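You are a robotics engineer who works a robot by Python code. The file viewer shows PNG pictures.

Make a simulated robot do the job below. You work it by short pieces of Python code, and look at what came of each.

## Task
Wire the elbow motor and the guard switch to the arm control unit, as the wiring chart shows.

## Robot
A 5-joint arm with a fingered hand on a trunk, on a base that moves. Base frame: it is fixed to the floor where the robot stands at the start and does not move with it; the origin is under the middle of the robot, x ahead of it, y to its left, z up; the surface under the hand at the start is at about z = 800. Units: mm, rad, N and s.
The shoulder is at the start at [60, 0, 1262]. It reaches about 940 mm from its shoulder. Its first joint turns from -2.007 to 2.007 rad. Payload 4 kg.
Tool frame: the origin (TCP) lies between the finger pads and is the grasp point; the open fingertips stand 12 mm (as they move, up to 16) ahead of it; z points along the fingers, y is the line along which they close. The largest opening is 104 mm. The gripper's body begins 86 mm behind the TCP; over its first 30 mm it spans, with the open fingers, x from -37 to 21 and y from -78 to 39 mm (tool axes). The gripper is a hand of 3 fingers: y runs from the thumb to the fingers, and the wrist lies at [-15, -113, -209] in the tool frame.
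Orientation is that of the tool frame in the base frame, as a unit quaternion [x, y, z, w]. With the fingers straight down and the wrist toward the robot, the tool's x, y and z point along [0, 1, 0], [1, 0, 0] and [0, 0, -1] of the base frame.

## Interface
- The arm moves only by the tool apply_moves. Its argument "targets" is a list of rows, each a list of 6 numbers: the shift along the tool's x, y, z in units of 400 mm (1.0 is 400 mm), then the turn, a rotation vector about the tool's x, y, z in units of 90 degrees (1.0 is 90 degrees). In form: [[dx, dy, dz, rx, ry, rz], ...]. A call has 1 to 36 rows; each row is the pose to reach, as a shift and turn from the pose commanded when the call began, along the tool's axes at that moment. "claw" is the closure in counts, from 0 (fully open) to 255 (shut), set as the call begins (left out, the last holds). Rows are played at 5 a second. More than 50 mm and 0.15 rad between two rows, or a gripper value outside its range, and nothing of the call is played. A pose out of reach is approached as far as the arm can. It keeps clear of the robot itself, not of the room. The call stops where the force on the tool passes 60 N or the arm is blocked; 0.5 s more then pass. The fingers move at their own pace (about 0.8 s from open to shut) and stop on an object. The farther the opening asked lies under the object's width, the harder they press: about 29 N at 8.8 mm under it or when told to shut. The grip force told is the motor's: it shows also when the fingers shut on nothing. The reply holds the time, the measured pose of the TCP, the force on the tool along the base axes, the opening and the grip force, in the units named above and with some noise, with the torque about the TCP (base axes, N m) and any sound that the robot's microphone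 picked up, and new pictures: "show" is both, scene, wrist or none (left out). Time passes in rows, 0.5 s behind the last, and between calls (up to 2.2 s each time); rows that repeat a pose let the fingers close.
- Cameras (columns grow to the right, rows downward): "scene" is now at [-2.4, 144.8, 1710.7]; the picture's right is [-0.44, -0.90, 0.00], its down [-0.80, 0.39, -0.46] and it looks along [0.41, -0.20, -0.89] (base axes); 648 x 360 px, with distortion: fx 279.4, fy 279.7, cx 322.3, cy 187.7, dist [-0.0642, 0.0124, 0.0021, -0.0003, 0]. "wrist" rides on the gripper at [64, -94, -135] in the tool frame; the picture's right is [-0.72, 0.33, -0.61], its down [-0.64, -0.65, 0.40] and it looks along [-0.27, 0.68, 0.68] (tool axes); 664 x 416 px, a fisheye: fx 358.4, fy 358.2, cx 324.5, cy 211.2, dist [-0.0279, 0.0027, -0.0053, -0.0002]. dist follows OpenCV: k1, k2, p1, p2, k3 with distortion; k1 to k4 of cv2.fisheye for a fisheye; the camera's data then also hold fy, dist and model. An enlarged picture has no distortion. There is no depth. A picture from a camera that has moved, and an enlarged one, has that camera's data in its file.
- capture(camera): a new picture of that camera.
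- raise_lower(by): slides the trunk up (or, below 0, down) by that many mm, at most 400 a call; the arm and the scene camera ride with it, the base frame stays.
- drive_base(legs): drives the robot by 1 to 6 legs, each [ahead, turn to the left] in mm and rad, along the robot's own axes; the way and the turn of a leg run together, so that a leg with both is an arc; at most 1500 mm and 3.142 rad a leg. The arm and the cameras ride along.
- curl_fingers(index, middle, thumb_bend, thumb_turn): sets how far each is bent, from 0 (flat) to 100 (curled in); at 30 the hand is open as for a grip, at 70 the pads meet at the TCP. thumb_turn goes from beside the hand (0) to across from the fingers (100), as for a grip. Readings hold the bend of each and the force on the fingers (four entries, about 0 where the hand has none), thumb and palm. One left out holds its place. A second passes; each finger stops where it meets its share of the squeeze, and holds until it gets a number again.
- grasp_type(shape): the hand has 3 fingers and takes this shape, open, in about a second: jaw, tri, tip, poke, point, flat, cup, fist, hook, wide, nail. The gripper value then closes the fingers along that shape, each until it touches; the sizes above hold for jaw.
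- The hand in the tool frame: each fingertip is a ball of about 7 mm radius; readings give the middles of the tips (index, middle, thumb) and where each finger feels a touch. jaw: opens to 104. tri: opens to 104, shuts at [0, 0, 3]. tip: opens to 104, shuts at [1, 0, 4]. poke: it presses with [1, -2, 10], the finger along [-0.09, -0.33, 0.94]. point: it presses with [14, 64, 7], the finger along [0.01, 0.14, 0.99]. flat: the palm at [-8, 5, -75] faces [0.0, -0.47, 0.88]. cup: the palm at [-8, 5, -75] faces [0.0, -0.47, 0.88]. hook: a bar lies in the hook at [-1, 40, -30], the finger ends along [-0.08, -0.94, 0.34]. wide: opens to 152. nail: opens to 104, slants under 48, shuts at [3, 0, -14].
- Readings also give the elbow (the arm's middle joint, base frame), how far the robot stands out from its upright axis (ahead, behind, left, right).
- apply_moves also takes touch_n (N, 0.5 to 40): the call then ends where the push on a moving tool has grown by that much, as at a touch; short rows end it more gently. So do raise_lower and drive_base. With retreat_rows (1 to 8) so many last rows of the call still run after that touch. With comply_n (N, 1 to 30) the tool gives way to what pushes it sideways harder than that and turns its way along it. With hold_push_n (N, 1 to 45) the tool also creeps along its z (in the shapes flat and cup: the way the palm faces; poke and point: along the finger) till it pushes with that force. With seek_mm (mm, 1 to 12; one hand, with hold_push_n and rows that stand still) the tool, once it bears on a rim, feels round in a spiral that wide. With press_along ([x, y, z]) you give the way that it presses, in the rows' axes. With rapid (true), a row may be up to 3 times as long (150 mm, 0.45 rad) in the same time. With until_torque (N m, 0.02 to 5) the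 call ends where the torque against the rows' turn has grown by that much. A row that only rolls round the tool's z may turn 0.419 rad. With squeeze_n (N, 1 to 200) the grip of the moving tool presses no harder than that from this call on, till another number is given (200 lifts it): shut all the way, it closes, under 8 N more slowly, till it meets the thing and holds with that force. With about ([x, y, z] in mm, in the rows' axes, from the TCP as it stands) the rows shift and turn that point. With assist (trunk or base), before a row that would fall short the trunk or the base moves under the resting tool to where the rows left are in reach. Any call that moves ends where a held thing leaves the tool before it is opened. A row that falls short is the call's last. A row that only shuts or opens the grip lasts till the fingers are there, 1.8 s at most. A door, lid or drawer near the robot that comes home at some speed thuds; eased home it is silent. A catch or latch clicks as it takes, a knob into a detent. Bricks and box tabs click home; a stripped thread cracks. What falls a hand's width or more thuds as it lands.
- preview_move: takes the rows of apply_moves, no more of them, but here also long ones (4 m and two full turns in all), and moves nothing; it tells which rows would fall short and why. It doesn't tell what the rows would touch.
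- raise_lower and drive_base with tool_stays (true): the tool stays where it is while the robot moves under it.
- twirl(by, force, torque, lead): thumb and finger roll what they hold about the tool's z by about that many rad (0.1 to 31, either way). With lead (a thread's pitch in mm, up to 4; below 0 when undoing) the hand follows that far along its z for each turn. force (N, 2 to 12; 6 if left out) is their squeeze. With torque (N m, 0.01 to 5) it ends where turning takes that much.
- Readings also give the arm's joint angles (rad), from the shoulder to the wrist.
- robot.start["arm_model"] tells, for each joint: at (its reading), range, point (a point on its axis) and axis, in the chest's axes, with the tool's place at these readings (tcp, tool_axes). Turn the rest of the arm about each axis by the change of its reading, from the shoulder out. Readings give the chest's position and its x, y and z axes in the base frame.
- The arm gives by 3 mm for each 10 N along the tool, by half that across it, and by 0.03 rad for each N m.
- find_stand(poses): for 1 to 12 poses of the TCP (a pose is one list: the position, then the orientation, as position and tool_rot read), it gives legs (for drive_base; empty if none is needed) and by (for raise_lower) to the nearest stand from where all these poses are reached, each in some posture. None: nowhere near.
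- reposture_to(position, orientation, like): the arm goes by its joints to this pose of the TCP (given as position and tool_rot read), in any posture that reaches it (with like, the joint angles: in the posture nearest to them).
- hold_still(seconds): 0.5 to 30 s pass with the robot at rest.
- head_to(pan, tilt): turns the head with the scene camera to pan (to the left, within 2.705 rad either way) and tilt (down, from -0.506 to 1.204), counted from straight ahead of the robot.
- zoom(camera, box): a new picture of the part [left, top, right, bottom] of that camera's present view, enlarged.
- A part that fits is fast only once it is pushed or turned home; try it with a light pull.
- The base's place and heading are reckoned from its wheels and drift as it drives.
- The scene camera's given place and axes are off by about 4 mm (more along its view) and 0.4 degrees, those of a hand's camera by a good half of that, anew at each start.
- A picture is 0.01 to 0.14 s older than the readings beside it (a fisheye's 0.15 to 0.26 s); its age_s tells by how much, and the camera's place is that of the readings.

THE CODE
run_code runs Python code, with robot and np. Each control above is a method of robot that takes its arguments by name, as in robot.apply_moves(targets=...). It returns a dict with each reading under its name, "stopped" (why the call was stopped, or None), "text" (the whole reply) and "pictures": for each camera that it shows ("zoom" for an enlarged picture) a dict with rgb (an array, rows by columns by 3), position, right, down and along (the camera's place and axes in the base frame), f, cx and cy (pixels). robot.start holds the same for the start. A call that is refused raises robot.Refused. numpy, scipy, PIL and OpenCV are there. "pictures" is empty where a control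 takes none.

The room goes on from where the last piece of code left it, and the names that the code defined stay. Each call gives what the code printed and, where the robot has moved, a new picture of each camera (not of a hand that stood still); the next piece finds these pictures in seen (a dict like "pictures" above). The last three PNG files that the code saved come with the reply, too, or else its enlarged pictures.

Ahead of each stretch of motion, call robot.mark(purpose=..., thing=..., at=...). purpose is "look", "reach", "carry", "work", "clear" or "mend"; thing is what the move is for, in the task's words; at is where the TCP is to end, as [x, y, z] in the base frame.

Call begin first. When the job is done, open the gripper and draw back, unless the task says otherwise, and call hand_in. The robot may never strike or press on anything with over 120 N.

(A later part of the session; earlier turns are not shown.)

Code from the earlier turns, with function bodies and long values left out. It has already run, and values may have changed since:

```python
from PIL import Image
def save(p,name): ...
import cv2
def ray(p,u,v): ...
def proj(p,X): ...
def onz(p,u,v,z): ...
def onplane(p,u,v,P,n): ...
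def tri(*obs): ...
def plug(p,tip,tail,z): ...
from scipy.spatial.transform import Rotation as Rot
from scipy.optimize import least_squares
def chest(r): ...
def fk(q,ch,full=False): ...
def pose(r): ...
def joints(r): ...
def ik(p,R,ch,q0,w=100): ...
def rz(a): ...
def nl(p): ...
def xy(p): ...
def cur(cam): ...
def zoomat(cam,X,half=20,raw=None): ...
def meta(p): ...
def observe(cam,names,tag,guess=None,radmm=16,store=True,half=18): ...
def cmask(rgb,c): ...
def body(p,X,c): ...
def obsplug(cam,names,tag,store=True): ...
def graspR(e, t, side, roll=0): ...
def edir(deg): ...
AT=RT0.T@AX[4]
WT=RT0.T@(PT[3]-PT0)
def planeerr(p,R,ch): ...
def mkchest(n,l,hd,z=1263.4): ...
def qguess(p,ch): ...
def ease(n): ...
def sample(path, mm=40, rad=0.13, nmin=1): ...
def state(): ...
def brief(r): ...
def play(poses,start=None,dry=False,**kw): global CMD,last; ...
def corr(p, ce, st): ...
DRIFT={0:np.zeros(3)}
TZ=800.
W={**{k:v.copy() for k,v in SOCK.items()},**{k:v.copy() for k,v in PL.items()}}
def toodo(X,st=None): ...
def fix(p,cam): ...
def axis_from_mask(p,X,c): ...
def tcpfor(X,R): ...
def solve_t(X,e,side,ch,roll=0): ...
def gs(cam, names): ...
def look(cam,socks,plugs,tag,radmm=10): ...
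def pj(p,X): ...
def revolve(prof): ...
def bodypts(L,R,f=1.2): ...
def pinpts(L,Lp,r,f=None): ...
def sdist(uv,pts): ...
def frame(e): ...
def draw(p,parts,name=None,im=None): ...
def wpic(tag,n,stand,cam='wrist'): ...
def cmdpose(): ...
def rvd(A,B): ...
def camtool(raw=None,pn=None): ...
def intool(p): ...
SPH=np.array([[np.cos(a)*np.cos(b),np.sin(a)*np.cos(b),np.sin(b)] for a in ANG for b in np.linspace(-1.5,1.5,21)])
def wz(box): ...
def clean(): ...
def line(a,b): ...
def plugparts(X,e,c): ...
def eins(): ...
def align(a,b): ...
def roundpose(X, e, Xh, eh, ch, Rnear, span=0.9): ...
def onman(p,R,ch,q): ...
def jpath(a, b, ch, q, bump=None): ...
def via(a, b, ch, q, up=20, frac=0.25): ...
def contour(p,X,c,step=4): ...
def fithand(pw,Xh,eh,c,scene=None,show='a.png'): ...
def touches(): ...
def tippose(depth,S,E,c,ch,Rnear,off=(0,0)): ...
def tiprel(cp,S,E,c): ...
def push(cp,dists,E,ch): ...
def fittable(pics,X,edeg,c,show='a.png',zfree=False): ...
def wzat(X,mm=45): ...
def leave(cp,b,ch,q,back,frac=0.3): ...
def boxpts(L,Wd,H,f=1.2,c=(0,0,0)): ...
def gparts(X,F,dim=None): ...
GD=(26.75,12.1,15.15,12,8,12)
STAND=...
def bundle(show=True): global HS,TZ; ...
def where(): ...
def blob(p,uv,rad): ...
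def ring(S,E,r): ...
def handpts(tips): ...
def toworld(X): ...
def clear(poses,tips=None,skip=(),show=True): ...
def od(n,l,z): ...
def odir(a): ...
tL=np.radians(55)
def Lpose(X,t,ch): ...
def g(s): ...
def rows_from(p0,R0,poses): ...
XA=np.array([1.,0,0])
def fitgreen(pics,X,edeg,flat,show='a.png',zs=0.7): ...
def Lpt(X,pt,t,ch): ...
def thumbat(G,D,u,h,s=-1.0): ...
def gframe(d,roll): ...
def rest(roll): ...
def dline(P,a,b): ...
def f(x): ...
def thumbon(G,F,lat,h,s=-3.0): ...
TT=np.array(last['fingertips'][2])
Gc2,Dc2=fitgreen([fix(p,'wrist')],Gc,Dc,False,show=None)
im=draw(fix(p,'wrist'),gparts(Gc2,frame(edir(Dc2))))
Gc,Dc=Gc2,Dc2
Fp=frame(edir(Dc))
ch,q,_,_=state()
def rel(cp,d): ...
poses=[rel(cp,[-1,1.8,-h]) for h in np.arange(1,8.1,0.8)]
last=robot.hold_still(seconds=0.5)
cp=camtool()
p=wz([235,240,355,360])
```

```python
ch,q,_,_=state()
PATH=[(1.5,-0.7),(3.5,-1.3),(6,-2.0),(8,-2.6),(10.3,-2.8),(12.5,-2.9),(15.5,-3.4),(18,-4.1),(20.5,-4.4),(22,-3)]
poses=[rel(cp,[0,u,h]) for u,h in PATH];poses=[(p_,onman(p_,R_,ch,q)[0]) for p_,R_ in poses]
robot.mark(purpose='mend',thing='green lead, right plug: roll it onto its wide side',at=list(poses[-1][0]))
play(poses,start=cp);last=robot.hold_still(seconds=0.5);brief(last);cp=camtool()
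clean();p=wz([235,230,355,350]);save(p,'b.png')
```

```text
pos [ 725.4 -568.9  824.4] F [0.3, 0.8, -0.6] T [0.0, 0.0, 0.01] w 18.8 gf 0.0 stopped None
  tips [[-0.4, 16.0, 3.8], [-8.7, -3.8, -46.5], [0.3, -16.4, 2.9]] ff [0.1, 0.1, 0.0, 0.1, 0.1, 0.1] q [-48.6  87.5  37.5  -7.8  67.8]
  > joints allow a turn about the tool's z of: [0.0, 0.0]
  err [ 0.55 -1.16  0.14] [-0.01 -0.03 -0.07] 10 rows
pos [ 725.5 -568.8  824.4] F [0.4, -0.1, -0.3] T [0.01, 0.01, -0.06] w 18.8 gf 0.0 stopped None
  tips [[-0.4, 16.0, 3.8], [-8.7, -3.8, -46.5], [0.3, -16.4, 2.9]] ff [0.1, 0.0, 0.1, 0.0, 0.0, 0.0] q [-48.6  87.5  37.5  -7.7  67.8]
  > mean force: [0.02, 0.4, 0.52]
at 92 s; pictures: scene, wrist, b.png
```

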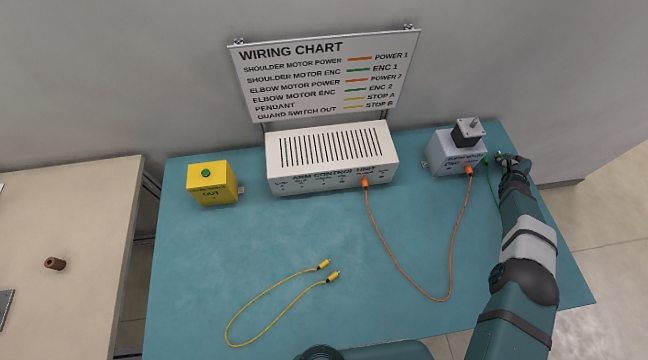

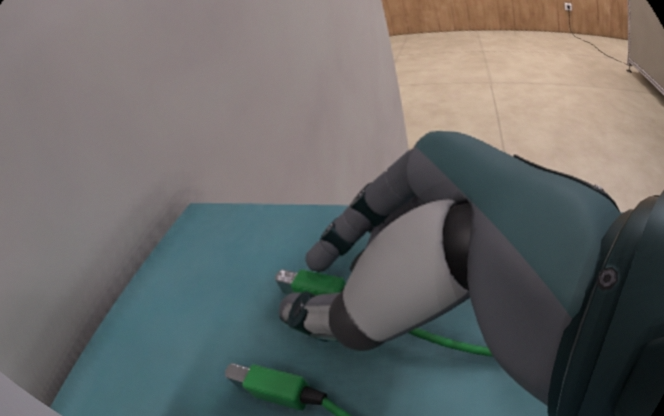

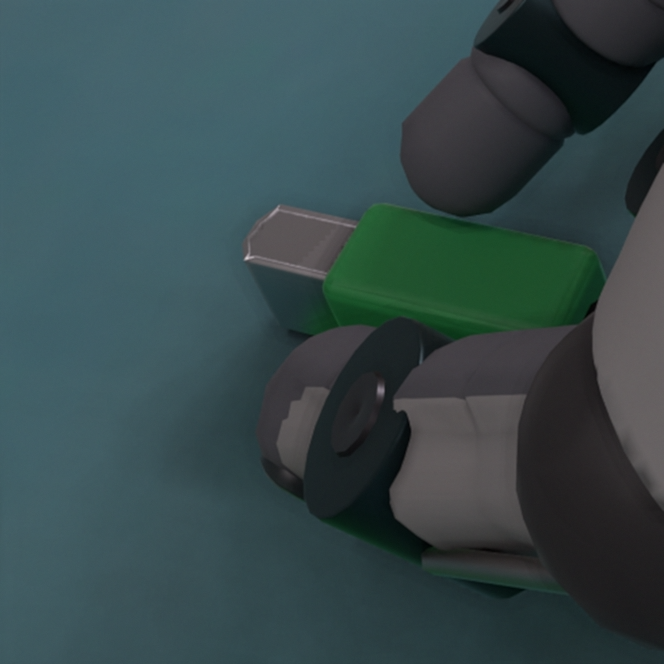

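```python
Gd,Dd=fitgreen([fix(p,'wrist')],Gc,Dc,False)
print('moved',(Gd-Gc)@Fp,'thumb',(cp[0]+cp[1]@np.array(last['fingertips'][2])-Gd+[0,0,7.57])@frame(edir(Dd)))
save(robot.zoom(camera='wrist',box=[200,230,520,416])['pictures']['zoom'],'b.png')
```

```text
green [ 728.66 -573.84  807.47] n,l [ 790.12 -480.33  807.47] dir -13.7 rel -6.19 cost 13.9 of 132
moved [-0.11  2.01 -0.32] thumb [-2.1  22.08 22.67]
at 92 s; pictures: a.png, b.png
```

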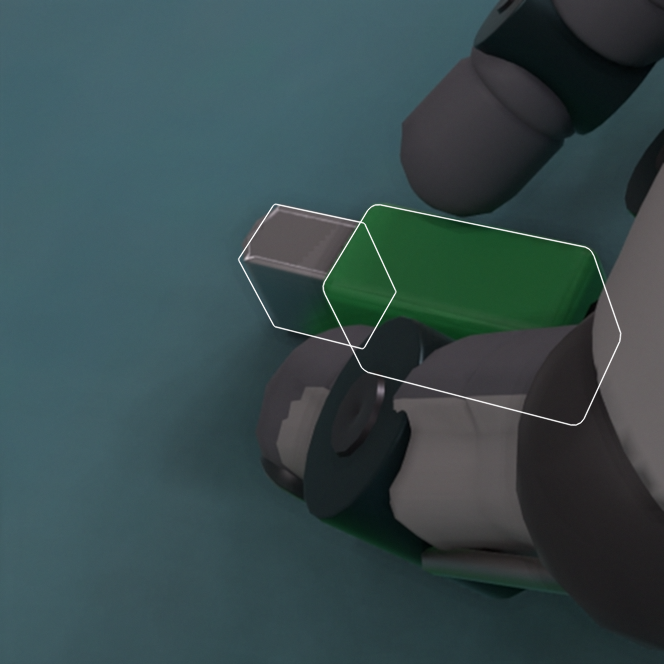

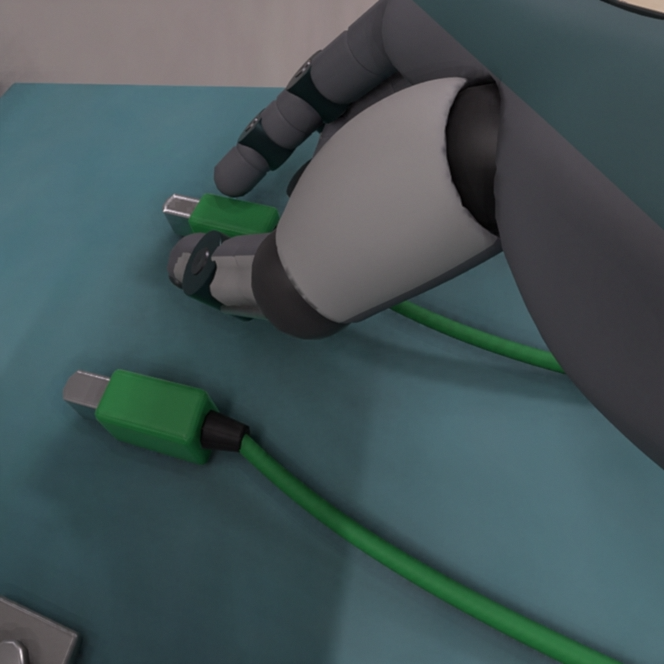

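```python
Gc=Gd;Dc=(Dd+Dc)/2;Fp=frame(edir(Dc));ch,q,_,_=state();TT=np.array(last['fingertips'][2])
def thumbrel(cp=None):
    cp=cp or camtool();v=(cp[0]+cp[1]@np.array(last['fingertips'][2])-np.r_[Gc[:2],TZ])@Fp-[0,6.05,0];print('thumb: along, left of the face, height',v);return v
v=thumbrel(cp)
def to(x,h,s=0): return rel(cp,np.array([s,x,h])-v)
poses=[to(9,24),to(3.5,24)]+[to(2.7,h) for h in np.arange(23,17.9,-0.8)]
poses=[(p_,onman(p_,R_,ch,q)[0]) for p_,R_ in poses]
robot.mark(purpose='mend',thing='green lead, right plug: roll it onto its wide side',at=list(to(2.7,21)[0]))
play(poses,start=cp,touch_n=2)
last=robot.hold_still(seconds=0.5);brief(last);cp=camtool();v=thumbrel(cp)
clean();p=wz([235,230,355,350]);draw(fix(p,'wrist'),gparts(Gc,Fp),'a.png');
```

```text
thumb: along, left of the face, height [-2.08 16.03 22.82]
pos [ 723.7 -581.2  822.2] F [0.4, -0.1, 2.4] T [0.04, 0.0, -0.02] w 19.6 gf 0.0 stopped stopped in row 8: the force on the tool changed by as much as was asked; the commanded pose now lies on the row's line, as far along as the tool got
  tips [[-0.4, 16.0, 3.8], [-8.7, -3.8, -46.5], [-0.7, -18.5, 2.5]] ff [0.1, 0.0, 0.0, 0.0, 1.8, 0.0] q [-48.   91.3  30.1  -4.3  67.2]
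  > touch: [-, -, [-3.9, -12.3, 5.2]]
  > joints allow a turn about the tool's z of: [0.0, 0.0]
  > stopped in row 8: the force on the tool changed by as much as was asked; the commanded pose now lies on the row's line, as far along as the tool got
  err [-2.28  0.06  2.98] [-0.36  0.12  0.12] 9 rows
pos [ 723.7 -581.2  822.2] F [0.1, 0.7, 3.1] T [-0.01, -0.01, 0.01] w 19.4 gf 0.0 stopped None
  tips [[-0.4, 16.0, 3.8], [-8.7, -3.8, -46.5], [-0.7, -18.5, 2.5]] ff [0.0, 0.0, 0.0, 0.0, 2.0, 0.0] q [-48.   91.3  30.1  -4.3  67.2]
  > mean force: [0.13, 0.14, 1.77]
  > touch: [-, -, [-4.2, -13.3, 4.4]]
thumb: along, left of the face, height [-1.47  4.24 21.09]
at 95 s; pictures: scene, wrist, a.png
```

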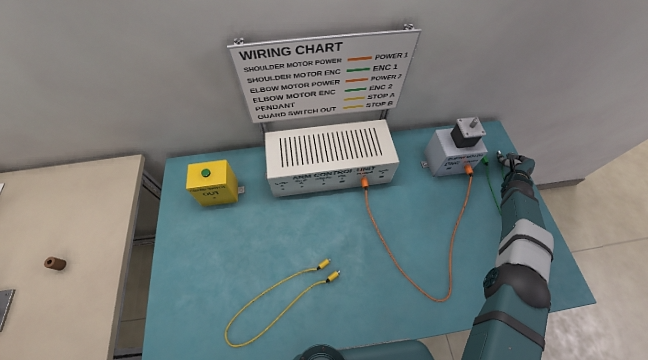

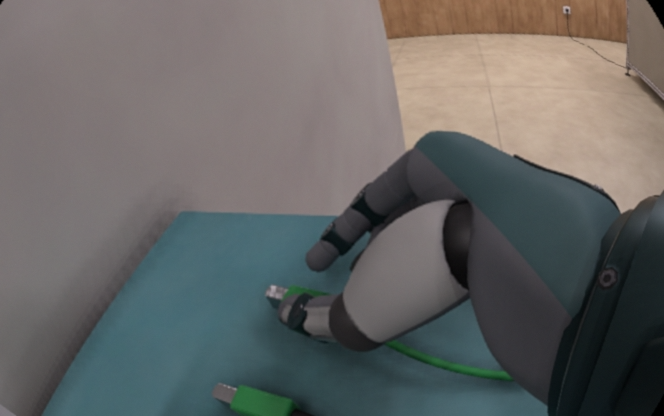

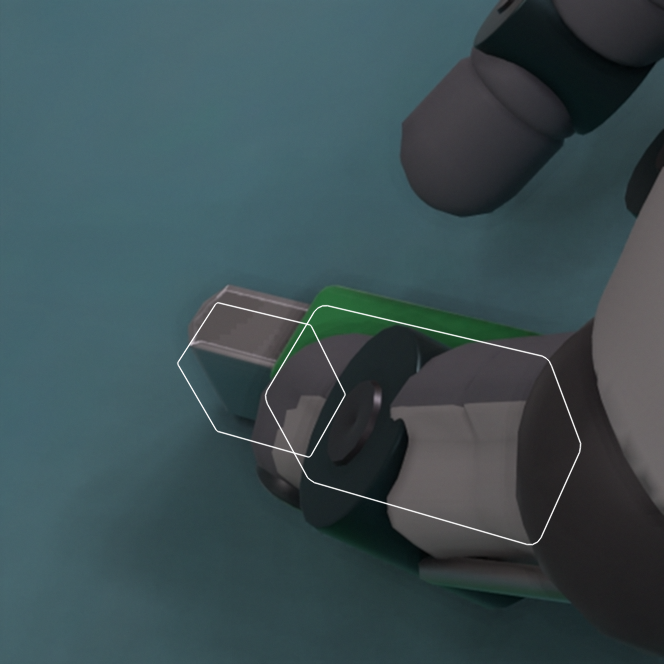

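```python
Ge,De=fitgreen([fix(p,'wrist')],Gc,Dc,False,show=None) if False else (Gc-2.0*Fp[:,1],Dc)
Gc=Ge;ch,q,_,_=state()
poses=[rel(cp,d) for d in [[0.5,0,3],[1,-3.5,4]]+[[1,-3.6,h] for h in np.arange(3,-2.1,-0.7)]]
poses=[(p_,onman(p_,R_,ch,q)[0]) for p_,R_ in poses]
play(poses,start=cp,touch_n=2.5)
last=robot.hold_still(seconds=0.5);brief(last);cp=camtool();v=thumbrel(cp)
clean();p=wz([235,230,355,350]);draw(fix(p,'wrist'),gparts(Gc,Fp),'a.png');
```

```text
pos [ 725.1 -583.9  820. ] F [-0.5, 0.5, 0.5] T [-0.01, -0.03, -0.03] w 18.4 gf 0.0 stopped stopped in row 10: the force on the tool changed by as much as was asked; the commanded pose now lies on the row's line, as far along as the tool got
  tips [[-0.4, 16.0, 3.8], [-8.7, -3.8, -46.5], [0.2, -17.5, 3.6]] ff [0.0, 0.0, 0.1, 0.0, 0.0, 0.1] q [-47.9  93.2  26.5  -2.6  67.1]
  > joints allow a turn about the tool's z of: [0.0, 0.0]
  > stopped in row 10: the force on the tool changed by as much as was asked; the commanded pose now lies on the row's line, as far along as the tool got
  err [-0.42  1.41 -0.97] [ 0.02  0.21 -0.12] 10 rows
pos [ 725.2 -583.9  820.3] F [-0.2, -0.2, -0.5] T [0.07, 0.01, -0.04] w 18.6 gf 0.1 stopped None
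  tips [[-0.4, 16.0, 3.8], [-8.7, -3.8, -46.5], [0.2, -17.5, 3.6]] ff [0.0, 0.0, 0.0, 0.0, 0.1, 0.1] q [-47.9  93.2  26.4  -2.6  67.1]
  > mean force: [-0.18, -0.05, -0.15]
thumb: along, left of the face, height [ 0.21  1.58 19.19]
at 98 s; pictures: scene, wrist, a.png
```

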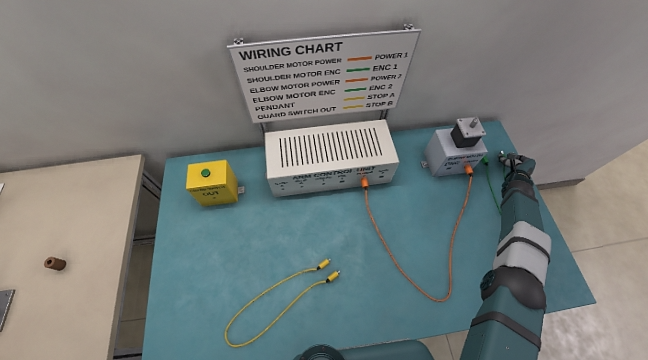

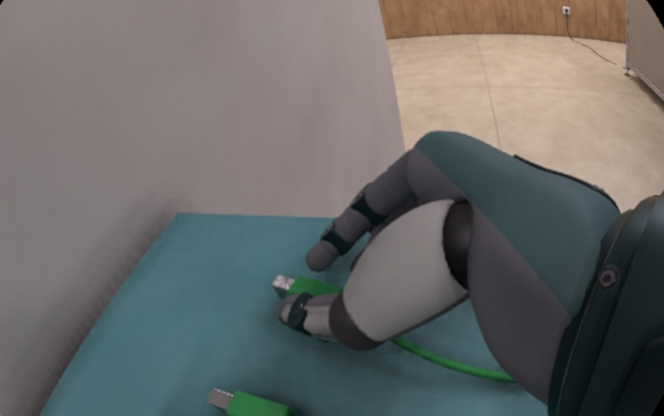

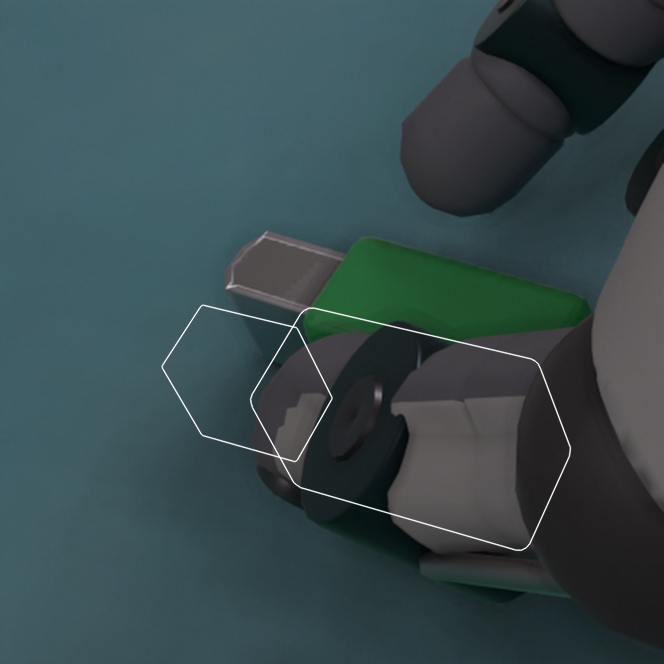

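```python
pf=fix(p,'wrist');L2=GD[0]/2
def fitshell(pf,G0,D0,body_uv,shell_uv,edge_uv,show='a.png'):
    def f(x):
        F=gframe(x[2],0);X=np.array([x[0],x[1],TZ+0.2+7.57]);B,Sh=gparts(X,F)
        e_=pj(pf,np.array([[L2,3.8,5.8],[L2+12,3.8,5.8]])@F.T+X)
        return np.r_[sdist(pj(pf,B),np.array(body_uv,float)),sdist(pj(pf,Sh),np.array(shell_uv,float)),dline(np.array(edge_uv,float),*e_)]
    s=least_squares(f,[G0[0],G0[1],D0],loss='soft_l1');x=s.x;G=np.array([x[0],x[1],TZ+7.77]);print(x,s.fun,nl(toworld(G)[0]),'rel',x[2]+5.5+DRIFT[STAND][2])
    draw(pf,gparts(G,gframe(x[2],0)),show);return G,x[2]
clean();Gc,Dc=fitshell(pf,Gc-7*Fp[:,1],Dc,[(357,239),(372,237),(450,258),(520,277),(580,295),(346,254)],[(268,232),(305,243),(340,253)],[(232,287),(300,310)])
Fp=frame(edir(Dc));v=thumbrel(cp)
pi_=wz([300,120,470,290]);save(pi_,'b.png');PI=intool(pi_)
ps=zoomat('scene',cp[0]-40*cp[1][:,2],40);save(ps,'c.png');PS=fix(ps,'scene')
```

```text
[ 725.21 -584.2   -16.92] [-0.03  0.38  0.3   0.08 -0.12 -0.05 -0.26 -1.02 -1.35 -2.66 -0.17] [ 788.05 -491.05  807.51] rel -9.414752926992392
thumb: along, left of the face, height [ 0.17 10.49 19.19]
at 98 s; pictures: a.png, b.png, c.png
```

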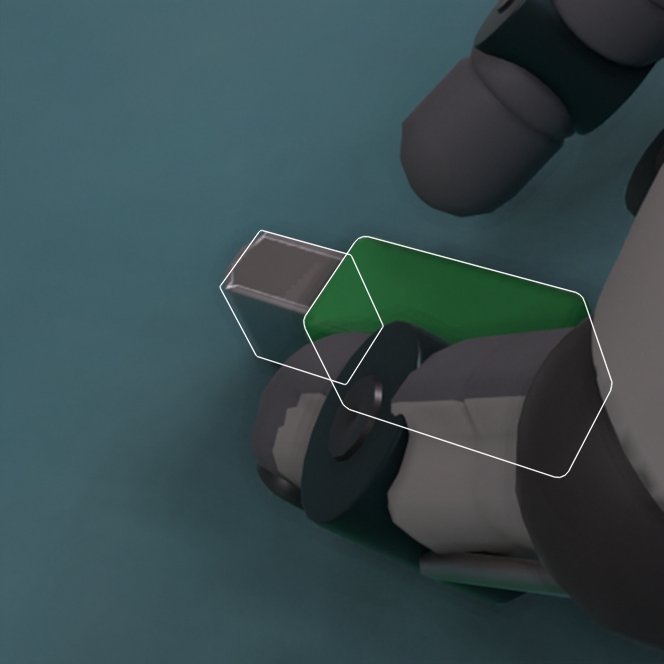

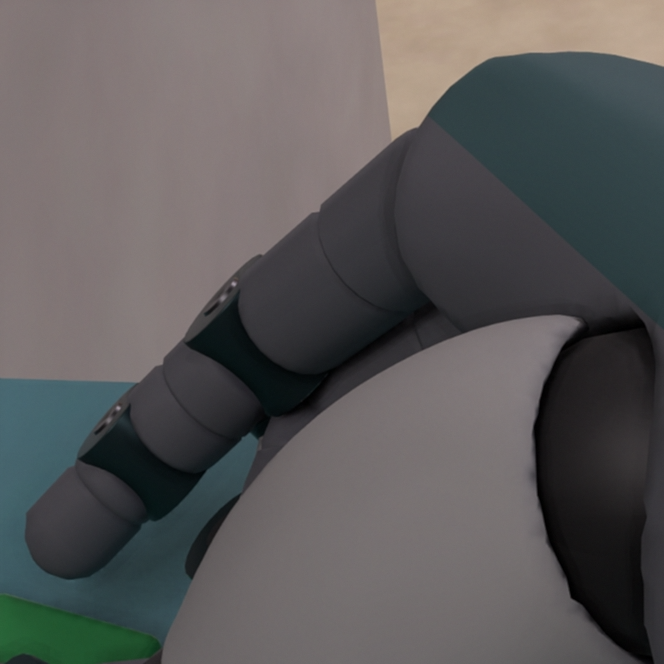

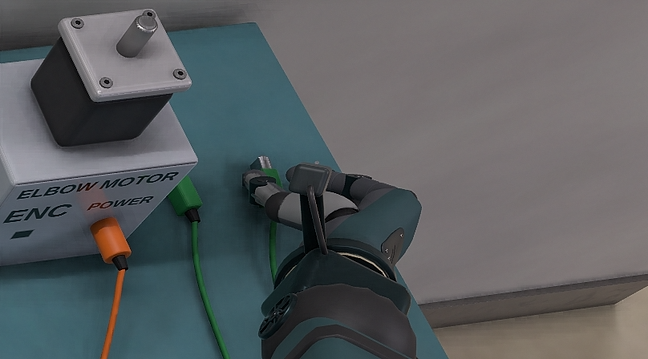

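```python
for x in (8,10,12,14):
    print(x,'PIP',onplane(PI,221,299,[x,0,0],XA)[1:],'rim',onplane(PI,259,255,[x,0,0],XA)[1:],'DIP',onplane(PI,107,419,[x-2,0,0],XA)[1:])
ps=zoomat('scene',cp[0]-25*cp[1][:,2],15);PS=fix(ps,'scene');clean()
im=PS['rgb'].copy()
for x in (8,10,12,14):
    X_=onplane(PI,221,299,[x,0,0],XA);u=pj(PS,cp[0]+cp[1]@X_)[0];cv2.circle(im,tuple(int(round(a)) for a in u),2,(255,255,0),-1)
for t_ in np.array(last['fingertips'])[[0,2]]:
    u=pj(PS,cp[0]+cp[1]@t_)[0];cv2.circle(im,tuple(int(round(a)) for a in u),2,(255,0,0),-1)
Image.fromarray(cv2.resize(im,None,fx=2,fy=2)).save('a.png')
```

```text
8 PIP [ 38.69 -28.23] rim [ 44.58 -33.77] DIP [28.66 -5.56]
10 PIP [ 33.93 -32.06] rim [ 39.61 -37.4 ] DIP [ 24.41 -10.04]
12 PIP [ 29.17 -35.89] rim [ 34.64 -41.03] DIP [ 20.17 -14.52]
14 PIP [ 24.41 -39.72] rim [ 29.68 -44.66] DIP [ 15.92 -19.  ]
at 98 s; pictures: a.png
```

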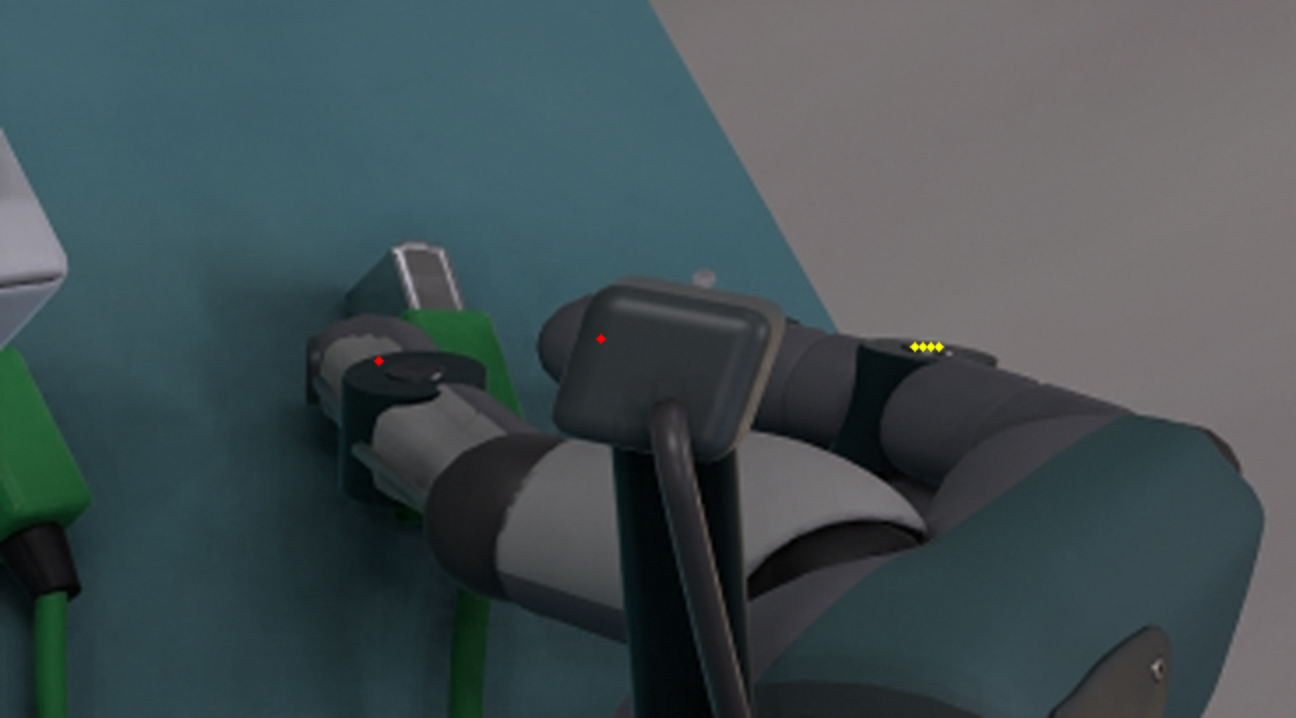

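```python
ch,q,_,_=state();tL=np.radians(62);TI=np.array(last['fingertips'][0]);TT=np.array([0.3,-16.6,3.0])
def idxat(s,gap,h): return Lpt(np.r_[Gc[:2],TZ]+Fp@[s,-(6.05+7.3+gap),h],TI,tL,ch)
P_=[idxat(5,3,16),idxat(9,2.5,12.5),idxat(9,0,12),idxat(9,-2,12),idxat(9,-3.4,12)]
f=line(cp,P_[0]);poses=[f(0.5)]+P_
for p_,R_ in poses:print(np.degrees(ik(p_,R_,ch,q)[0]),np.degrees(np.arctan2(R_[0,1],-R_[1,1]))+7.5)
clear(poses)
robot.mark(purpose='reach',thing='green lead, right plug',at=list(poses[-1][0]))
play(poses,start=cp,touch_n=4)
last=robot.hold_still(seconds=0.5);cp=camtool()
clean();p=wz([235,230,355,350]);Gn,Dn=fitgreen([fix(p,'wrist')],Gc+2*Fp[:,1],Dc+8,False,zs=0.3)
print([(cp[0]+cp[1]@t_-np.r_[Gn[:2],TZ])@frame(edir(Dn)) for t_ in np.array(last['fingertips'])[[0,2]]])
```

```text
[-47.89  93.41  28.29  -7.22  69.71] -1.8241989877658806
[-47.92  94.27  28.74 -11.    72.26] -2.84301874820018
[-48.09  97.37  23.05  -8.4   72.26] -2.6724176543831977
[-48.22  96.55  24.8   -9.34  72.26] -2.5381876854365792
[-48.33  95.85  26.22 -10.06  72.26] -2.430509138382284
[-48.41  95.41  27.13 -10.52  72.26] -2.3549782586019425
{'motor': (28.3, 5, 10), 'table': (4.7, 3, 0)}
pos [ 728.5 -578.9  813.6] F [0.7, 0.0, -0.2] T [0.0, 0.02, -0.02] w 18.6 gf 0.1 stopped None
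  tips [[-0.4, 16.0, 3.8], [-8.7, -3.8, -46.5], [0.2, -17.5, 3.6]] ff [0.0, 0.0, 0.0, 0.0, 0.0, 0.0] q [-48.3  95.4  27.1 -10.3  72.5]
  > joints allow a turn about the tool's z of: [0.0, 0.0]
  err [-2.04  1.13 -0.28] [ 0.26 -0.01 -0.16] 6 rows
green [ 726.69 -582.18  807.35] n,l [ 789.26 -488.86  807.35] dir -16.03 rel -8.52 cost 17.8 of 155
[array([  7.48, -12.34,  12.58]), array([ 4.06, 20.98, 13.31])]
at 101 s; pictures: scene, wrist, a.png
```

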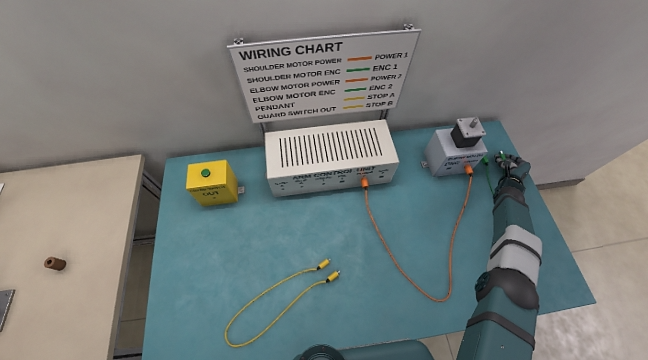

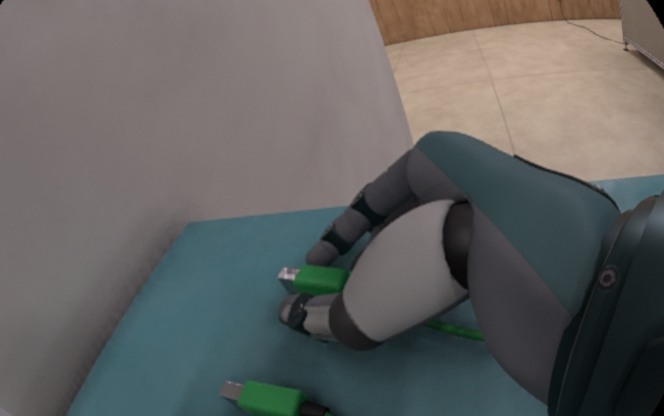

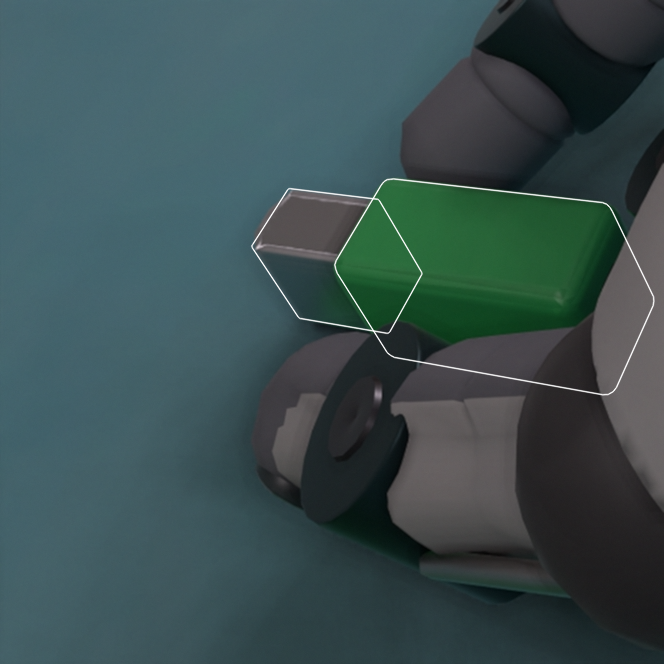

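```python
Gc,Dc=Gn,Dn;Fp=frame(edir(Dc));ch,q,_,_=state();Fl=frame(odir(-4))
def idx2(s,gap,h,u=0): return Lpt(np.r_[Gc[:2],TZ]+Fp@[s,-(6.05+6.3+gap),h]+Fl[:,1]*u,TI,tL,ch)
poses=[idx2(4,1.5,12),idx2(-2.5,1.5,11.5)]+[idx2(-2.5,0,11.3,u) for u in(2,7,12,16,18)]
clear(poses)
robot.mark(purpose='reach',thing='green lead, right plug',at=list(poses[-1][0]))
play(poses,start=cp,touch_n=4)
last=robot.hold_still(seconds=0.5);cp=camtool()
clean();p=wz([245,230,365,350]);Gn,Dn=fitgreen([fix(p,'wrist')],Gc+18*Fp[:,1],Dc+7,False,zs=0.3)
print([(cp[0]+cp[1]@t_-np.r_[Gn[:2],TZ])@frame(edir(Dn)) for t_ in np.array(last['fingertips'])[[0,2]]],'hand yaw',np.degrees(np.arctan2(cp[1][0,1],-cp[1][1,1]))+7.5)
```

```text
{'motor': (29.3, 6, 10), 'table': (4.0, 2, 0)}
pos [ 725.  -560.   812.8] F [-0.9, -0.5, -0.3] T [0.0, 0.01, 0.0] w 18.6 gf 0.2 stopped None
  tips [[-0.4, 16.0, 3.8], [-8.7, -3.8, -46.5], [0.2, -17.5, 3.6]] ff [0.1, 0.1, 0.0, 0.0, 0.0, 0.1] q [-48.9  88.3  41.8 -17.7  72.3]
  > joints allow a turn about the tool's z of: [0.0, 0.0]
  err [ 1.07 -0.58 -0.38] [ 0.29  0.31 -0.03] 7 rows
green [ 731.45 -565.22  807.47] n,l [ 791.76 -471.42  807.47] dir -8.18 rel -0.67 cost 5.2 of 149
[array([ -4.66, -12.  ,  12.16]), array([-3.95, 21.49, 12.93])] hand yaw -1.707814031048816
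at 103 s; pictures: scene, wrist, a.png
```

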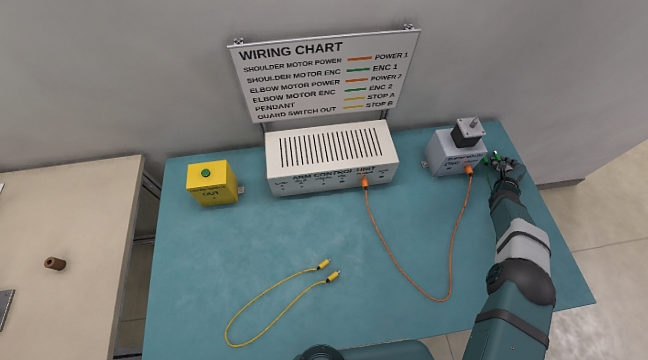

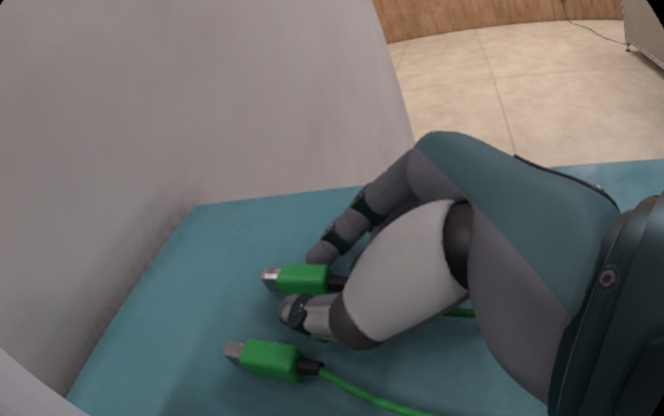

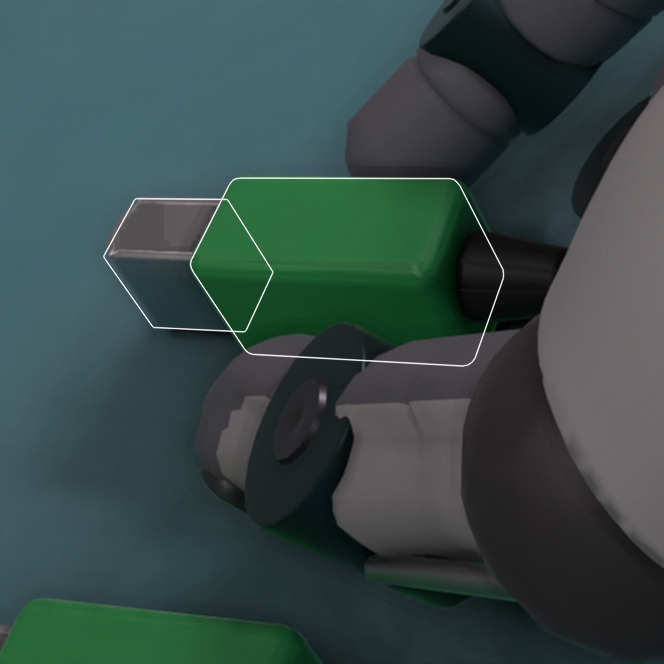

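```python
Gc,Dc=Gn,Dn;Fp=frame(edir(Dc));ch,q,_,_=state()
poses=[rel(cp,d) for d in [[1.2,-3.5,-1]]+[[1.5,-4,h] for h in(-2,-2.8,-3.6,-4.4)]]
play(poses,start=cp,touch_n=2)
cp=camtool();print([(cp[0]+cp[1]@t_-np.r_[Gc[:2],TZ])@Fp for t_ in np.array(last['fingertips'])[[0,2]]])
play([cp,cp,cp],start=cp,claw=255)
cp=camtool();clean();p=wz([245,230,365,350]);PG0=p;draw(fix(p,'wrist'),gparts(Gc,Fp),'a.png');
```

```text
pos [ 726.8 -563.8  809.7] F [-0.8, 0.0, 1.3] T [-0.01, -0.03, -0.02] w 18.7 gf 0.1 stopped stopped in row 5: the force on the tool changed by as much as was asked; the commanded pose now lies on the row's line, as far along as the tool got
  tips [[-0.4, 16.0, 3.8], [-8.7, -3.8, -46.5], [1.1, -16.9, 3.0]] ff [0.3, 0.1, 0.0, 0.0, 1.1, 0.0] q [-48.8  90.1  38.6 -16.2  72.3]
  > touch: [[-4.9, 16.9, 10.9], -, [-4.8, -18.8, 12.5]]
  > joints allow a turn about the tool's z of: [0.0, 0.0]
  > stopped in row 5: the force on the tool changed by as much as was asked; the commanded pose now lies on the row's line, as far along as the tool got
  err [ 1.31  0.52 -0.03] [ 0.11  0.05 -0.33] 5 rows
[array([ -4.07, -15.58,   8.14]), array([-3.36, 17.3 , 10.01])]
pos [ 726.9 -563.9  809.4] F [-0.6, -0.3, -0.1] T [-0.01, -0.06, -0.02] w 7.8 gf 13.1 stopped None
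  tips [[0.7, 10.6, 4.1], [-9.6, -3.4, -51.3], [1.2, -11.1, 3.1]] ff [11.8, 0.0, 0.1, 0.0, 12.8, 0.0] q [-48.8  90.1  38.5 -16.2  72.3]
  > mean force: [-0.14, 0.02, 1.1]
  > touch: [[1.2, 7.4, 3.8], -, [1.2, -5.2, 3.8]]
  > joints allow a turn about the tool's z of: [0.0, 0.0]
  err [ 2.19 -0.12 -0.72] [ 0.    0.15 -0.04] 3 rows
at 106 s; pictures: scene, wrist, a.png
```

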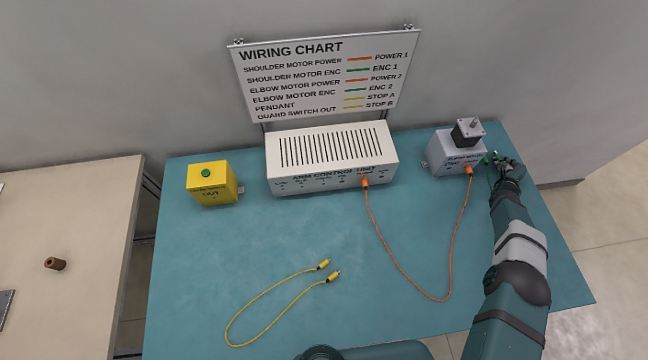

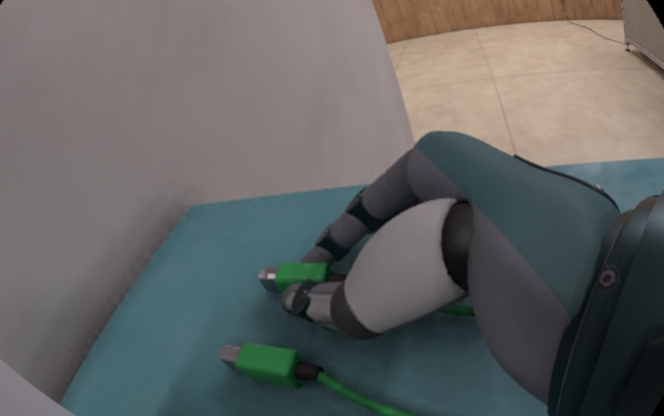

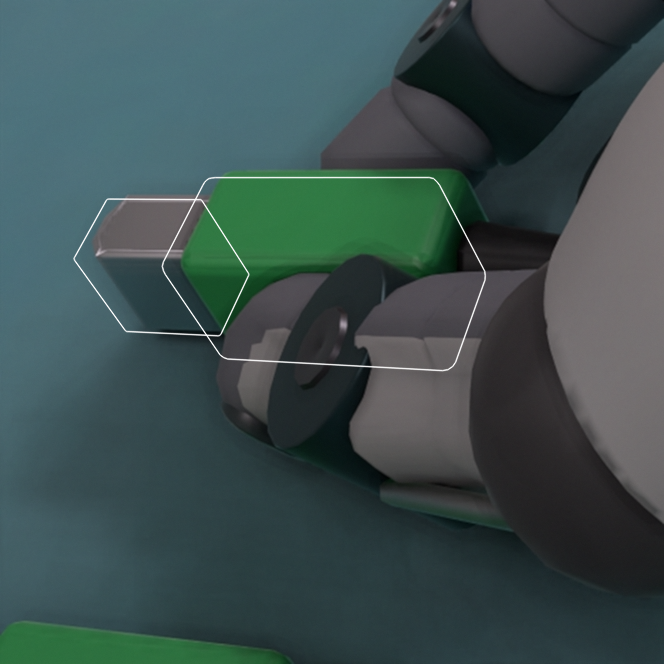

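```python
last=robot.hold_still(seconds=0.5);brief(last);print(last['bend'])
clean();p=wz([250,250,350,350]);PG0=p;save(p,'b.png')
```

```text
pos [ 726.8 -564.   809.5] F [-0.5, 0.4, 0.6] T [0.01, -0.01, 0.03] w 7.1 gf 12.8 stopped None
  tips [[0.7, 10.6, 4.1], [-9.2, -3.5, -54.8], [1.2, -11.1, 3.1]] ff [13.4, 0.1, 0.1, 0.0, 14.2, 0.0] q [-48.8  90.1  38.6 -16.2  72.3]
  > mean force: [0.17, -0.03, 0.54]
  > touch: [[1.7, 7.2, 4.2], -, [1.3, -6.0, 3.2]]
[66.0, 98.0, 68.0, 100.0]
at 107 s; pictures: scene, wrist, b.png
```

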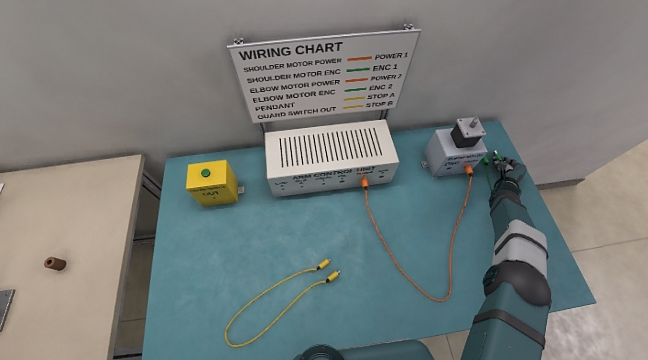

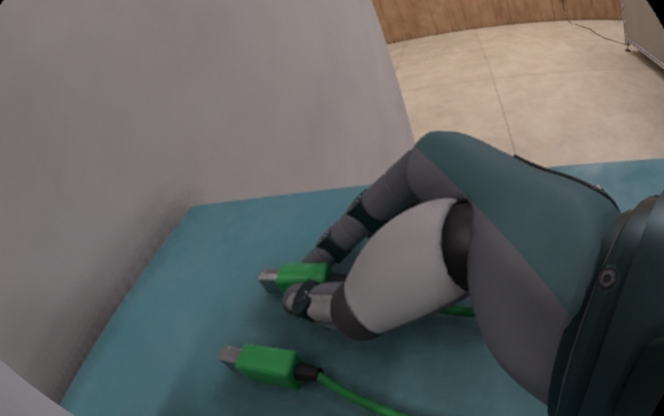

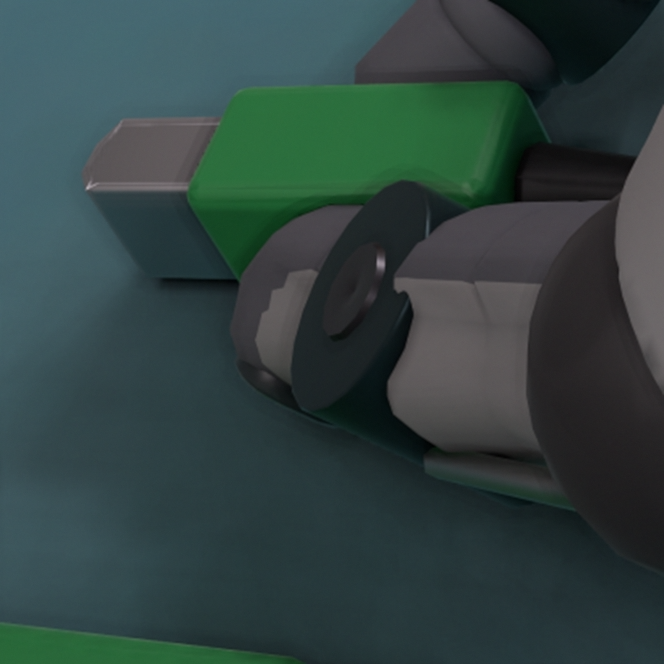

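```python
def fitghand(pw,Xh,Fh,shell_uv=None,edge_uv=None,show='a.png',ymid=None,dim=None):
    dim=dim or GD;pt=intool(pw);cw,s=contour(pt,Xh,'g',3)
    def un(x): return x[:3],Rot.from_rotvec(np.radians(x[3:6])).as_matrix()@Fh
    def f(x):
        X,F=un(x);B,Sh=gparts(X,F,dim);d=sdist(pj(pt,B),cw)/s
        r=[np.sign(d)*np.sqrt(np.log1p((d/0.15)**2))*0.4,[(X[1]-ymid)/0.5],x[3:6]/4]
        if shell_uv is not None:r.append(sdist(pj(pt,Sh),np.array(shell_uv,float))/s/0.12)
        if edge_uv is not None:
            e_=pj(pt,np.array([[L2,dim[4]/2-.2,dim[5]/2-.2],[L2+12,dim[4]/2-.2,dim[5]/2-.2]])@F.T+X);r.append(dline(np.array(edge_uv,float),*e_)/s/0.2)
        return np.concatenate(r)
    best=min((least_squares(f,np.r_[Xh+k*Fh[:,0],0,0,0]) for k in(-2,0,2)),key=lambda z:z.cost);X,F=un(best.x)
    im=draw(pt,gparts(X,F,dim))
    for u in cw:cv2.circle(im,tuple(int(v) for v in u),1,(0,0,255),-1)
    if show:Image.fromarray(im).save(show)
    e=F[:,0];print('Xh',X,'t',np.degrees(np.arctan2(e[2],e[0])).round(2),'nose toward +y',np.degrees(np.arcsin(e[1])).round(2),'roll',np.degrees(np.arcsin(F[1,2])).round(2),'tip',X+e*(L2+12),'cost',best.cost.round(1))
    return X,F
cp=camtool();Fh=cp[1].T@Fp;Xh=cp[1].T@(Gc-cp[0]);print(Xh)
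clean();Xh,Fh=fitghand(PG0,Xh,Fh,[(130,118),(170,118),(215,117),(165,277),(200,279),(230,280)],[(100,188),(185,187)],ymid=0.6)
def gpose(Xc,E,sgn=1):
    # tool pose with the held green plug's middle at Xc, nose along E, wide side level (index below)
    F=frame(E);Fw=np.c_[F[:,0],F[:,2],-F[:,1]];R=Fw@Fh.T;return Xc-R@Xh,R
for name in('mENC','uE2'):
    Sx=toodo(W[name]);E=eins();pg,Rg=gpose(Sx-L2*E,E);w=nl(toworld(pg+Rg@WT)[0]);a=Rg@AT;ad=np.degrees(np.arctan2(a[1],a[0]))+5.5+DRIFT[STAND][2]
    print(name,'y axis',Rg[:,1],'wrist',w,'arm dir',ad.round(2),[(n_,round(w[1]-(w[0]-n_)*np.tan(np.radians(ad))),round((w[0]-n_)/np.cos(np.radians(ad)))) for n_ in(-20,20,60,100)])
    clear([(pg,Rg)])
```

```text
[1.09 0.09 7.22]
Xh [0.19 0.41 4.64] t 61.49 nose toward +y -3.38 roll 0.87 tip [12.27 -1.08 26.9 ] cost 6.0
mENC y axis [-0.06 -0.01 -1.  ] wrist [ 550.52 -349.64  976.03] arm dir 29.15 [(-20, -668, 653), (20, -646, 607), (60, -623, 562), (100, -601, 516)]
{'motor': (2.0, 0, 1), 'stepper': (40.3, 0, 7), 'table': (4.6, 0, 3), 'oM': (24.7, 0, 5)}
uE2 y axis [-0.06 -0.01 -1.  ] wrist [ 550.15 -134.88  976.03] arm dir 29.15 [(-20, -453, 653), (20, -431, 607), (60, -408, 561), (100, -386, 515)]
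{'unit': (2.4, 0, 1), 'table': (4.6, 0, 3), 'oU': (40.1, 0, 0)}
at 107 s; pictures: a.png
```

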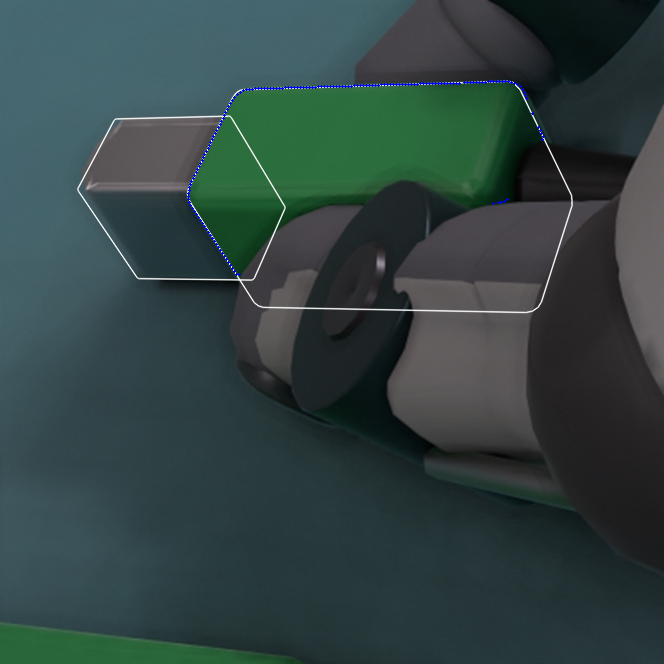

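```python
def odchest(n,l,hd,z): 
    c=od(n,l,z);return (c,rz(np.radians(hd-5.5-DRIFT[STAND][2])))
def ikfree(p,R,ch,q0):
    def f(q):
        pp,RR=fk(q,ch); return np.r_[(pp-p)*10,100*Rot.from_matrix(RR@R.T).as_rotvec()]
    s=least_squares(f,q0);return s.x,np.linalg.norm(s.fun[:3])/10,np.degrees(s.fun[3:]/100)
def standfor(pg,Rg,n_sh,hd,z=1127):
    w=nl(toworld(pg+Rg@WT)[0]);a=Rg@AT;ad=np.arctan2(a[1],a[0])+np.radians(5.5+DRIFT[STAND][2])
    l=w[1]-(w[0]-n_sh)*np.tan(ad);h=np.radians(hd);return n_sh-60*np.cos(h),l-60*np.sin(h)
Fh0=Fh.copy();print(Fh)
for tw in(0,3,5,6,7,8):
    Fh=Rot.from_rotvec([0,0,np.radians(tw)]).as_matrix()@Fh0
    pg,Rg=gpose(toodo(W['mENC'])-L2*E,E);c=standfor(pg,Rg,30,-64);cB=odchest(*c,-64,1127)
    qq,er,ea=ikfree(pg,Rg,cB,np.radians([-93,70,60,0,170]));print(tw,np.round(c),np.degrees(qq),ea,clear([(pg,Rg)],show=False)['table'])
Fh=Fh0.copy()
```

```text
[[ 0.48 -0.01  0.88]
 [-0.06 -1.    0.02]
 [ 0.88 -0.06 -0.48]]
0 [   4. -586.] [-93.16  69.01  68.8   -7.43 181.11] [0. 0. 0.] (4.6, 0, 3)
3 [   4. -552.] [-90.79  66.82  73.95 -10.41 177.18] [0.   0.   0.01] (4.8, 0, 3)
5 [   4. -530.] [-89.21  65.63  76.87 -12.23 174.57] [0.   0.   0.01] (5.0, 0, 3)
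6 [   4. -519.] [-88.43  65.1   78.21 -13.1  173.26] [0.   0.   0.01] (5.2, 0, 3)
7 [   4. -509.] [-87.65  64.61  79.46 -13.94 171.96] [0.   0.   0.01] (5.3, 0, 3)
8 [   4. -498.] [-86.87  64.16  80.64 -14.77 170.66] [0.   0.   0.01] (5.4, 0, 3)
at 107 s; pictures: none, as the robot has not moved
```

```python
cp=camtool()
robot.mark(purpose='carry',thing='green lead, right plug, to the motor ENC socket',at=list(cp[0]+[0,0,10]))
play([(cp[0]+[0,0,4],cp[1]),(cp[0]+[0,0,10],cp[1])],start=cp)
last=robot.curl_fingers(thumb_turn=98);brief(last);print(last['bend'],last['shape'])
clean();p=wz([250,250,350,350]);save(p,'b.png')
```

```text
pos [ 724.5 -564.6  819.5] F [0.0, 0.3, -0.5] T [0.0, -0.01, 0.0] w 7.4 gf 13.2 stopped None
  tips [[0.7, 10.6, 4.1], [-8.7, -2.2, -59.4], [1.2, -11.1, 3.1]] ff [13.3, 0.0, 0.1, 0.1, 13.3, 0.1] q [-48.8  88.1  41.  -16.6  72.2]
  > touch: [[0.3, 7.1, 3.7], -, [1.3, -6.0, 3.1]]
  > joints allow a turn about the tool's z of: [0.0, 0.0]
  err [-0.18 -0.58 -0.44] [-0.08  0.15 -0.1 ] 2 rows
pos [ 724.7 -564.6  819.6] F [-0.5, 0.3, 0.4] T [0.0, -0.01, -0.01] w 7.4 gf 11.7 stopped None
  tips [[2.5, 12.0, 5.2], [-8.7, -2.2, -59.4], [4.5, -10.8, 4.1]] ff [11.4, 0.0, 0.0, 0.0, 11.4, 0.0] q [-48.8  88.1  41.  -16.6  72.2]
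  > mean force: [-0.23, -0.14, -0.25]
  > touch: [[2.4, 7.5, 4.4], -, [4.2, -6.2, 3.0]]
[65.0, 100.0, 68.0, 99.0] fingers
at 109 s; pictures: scene, wrist, b.png
```

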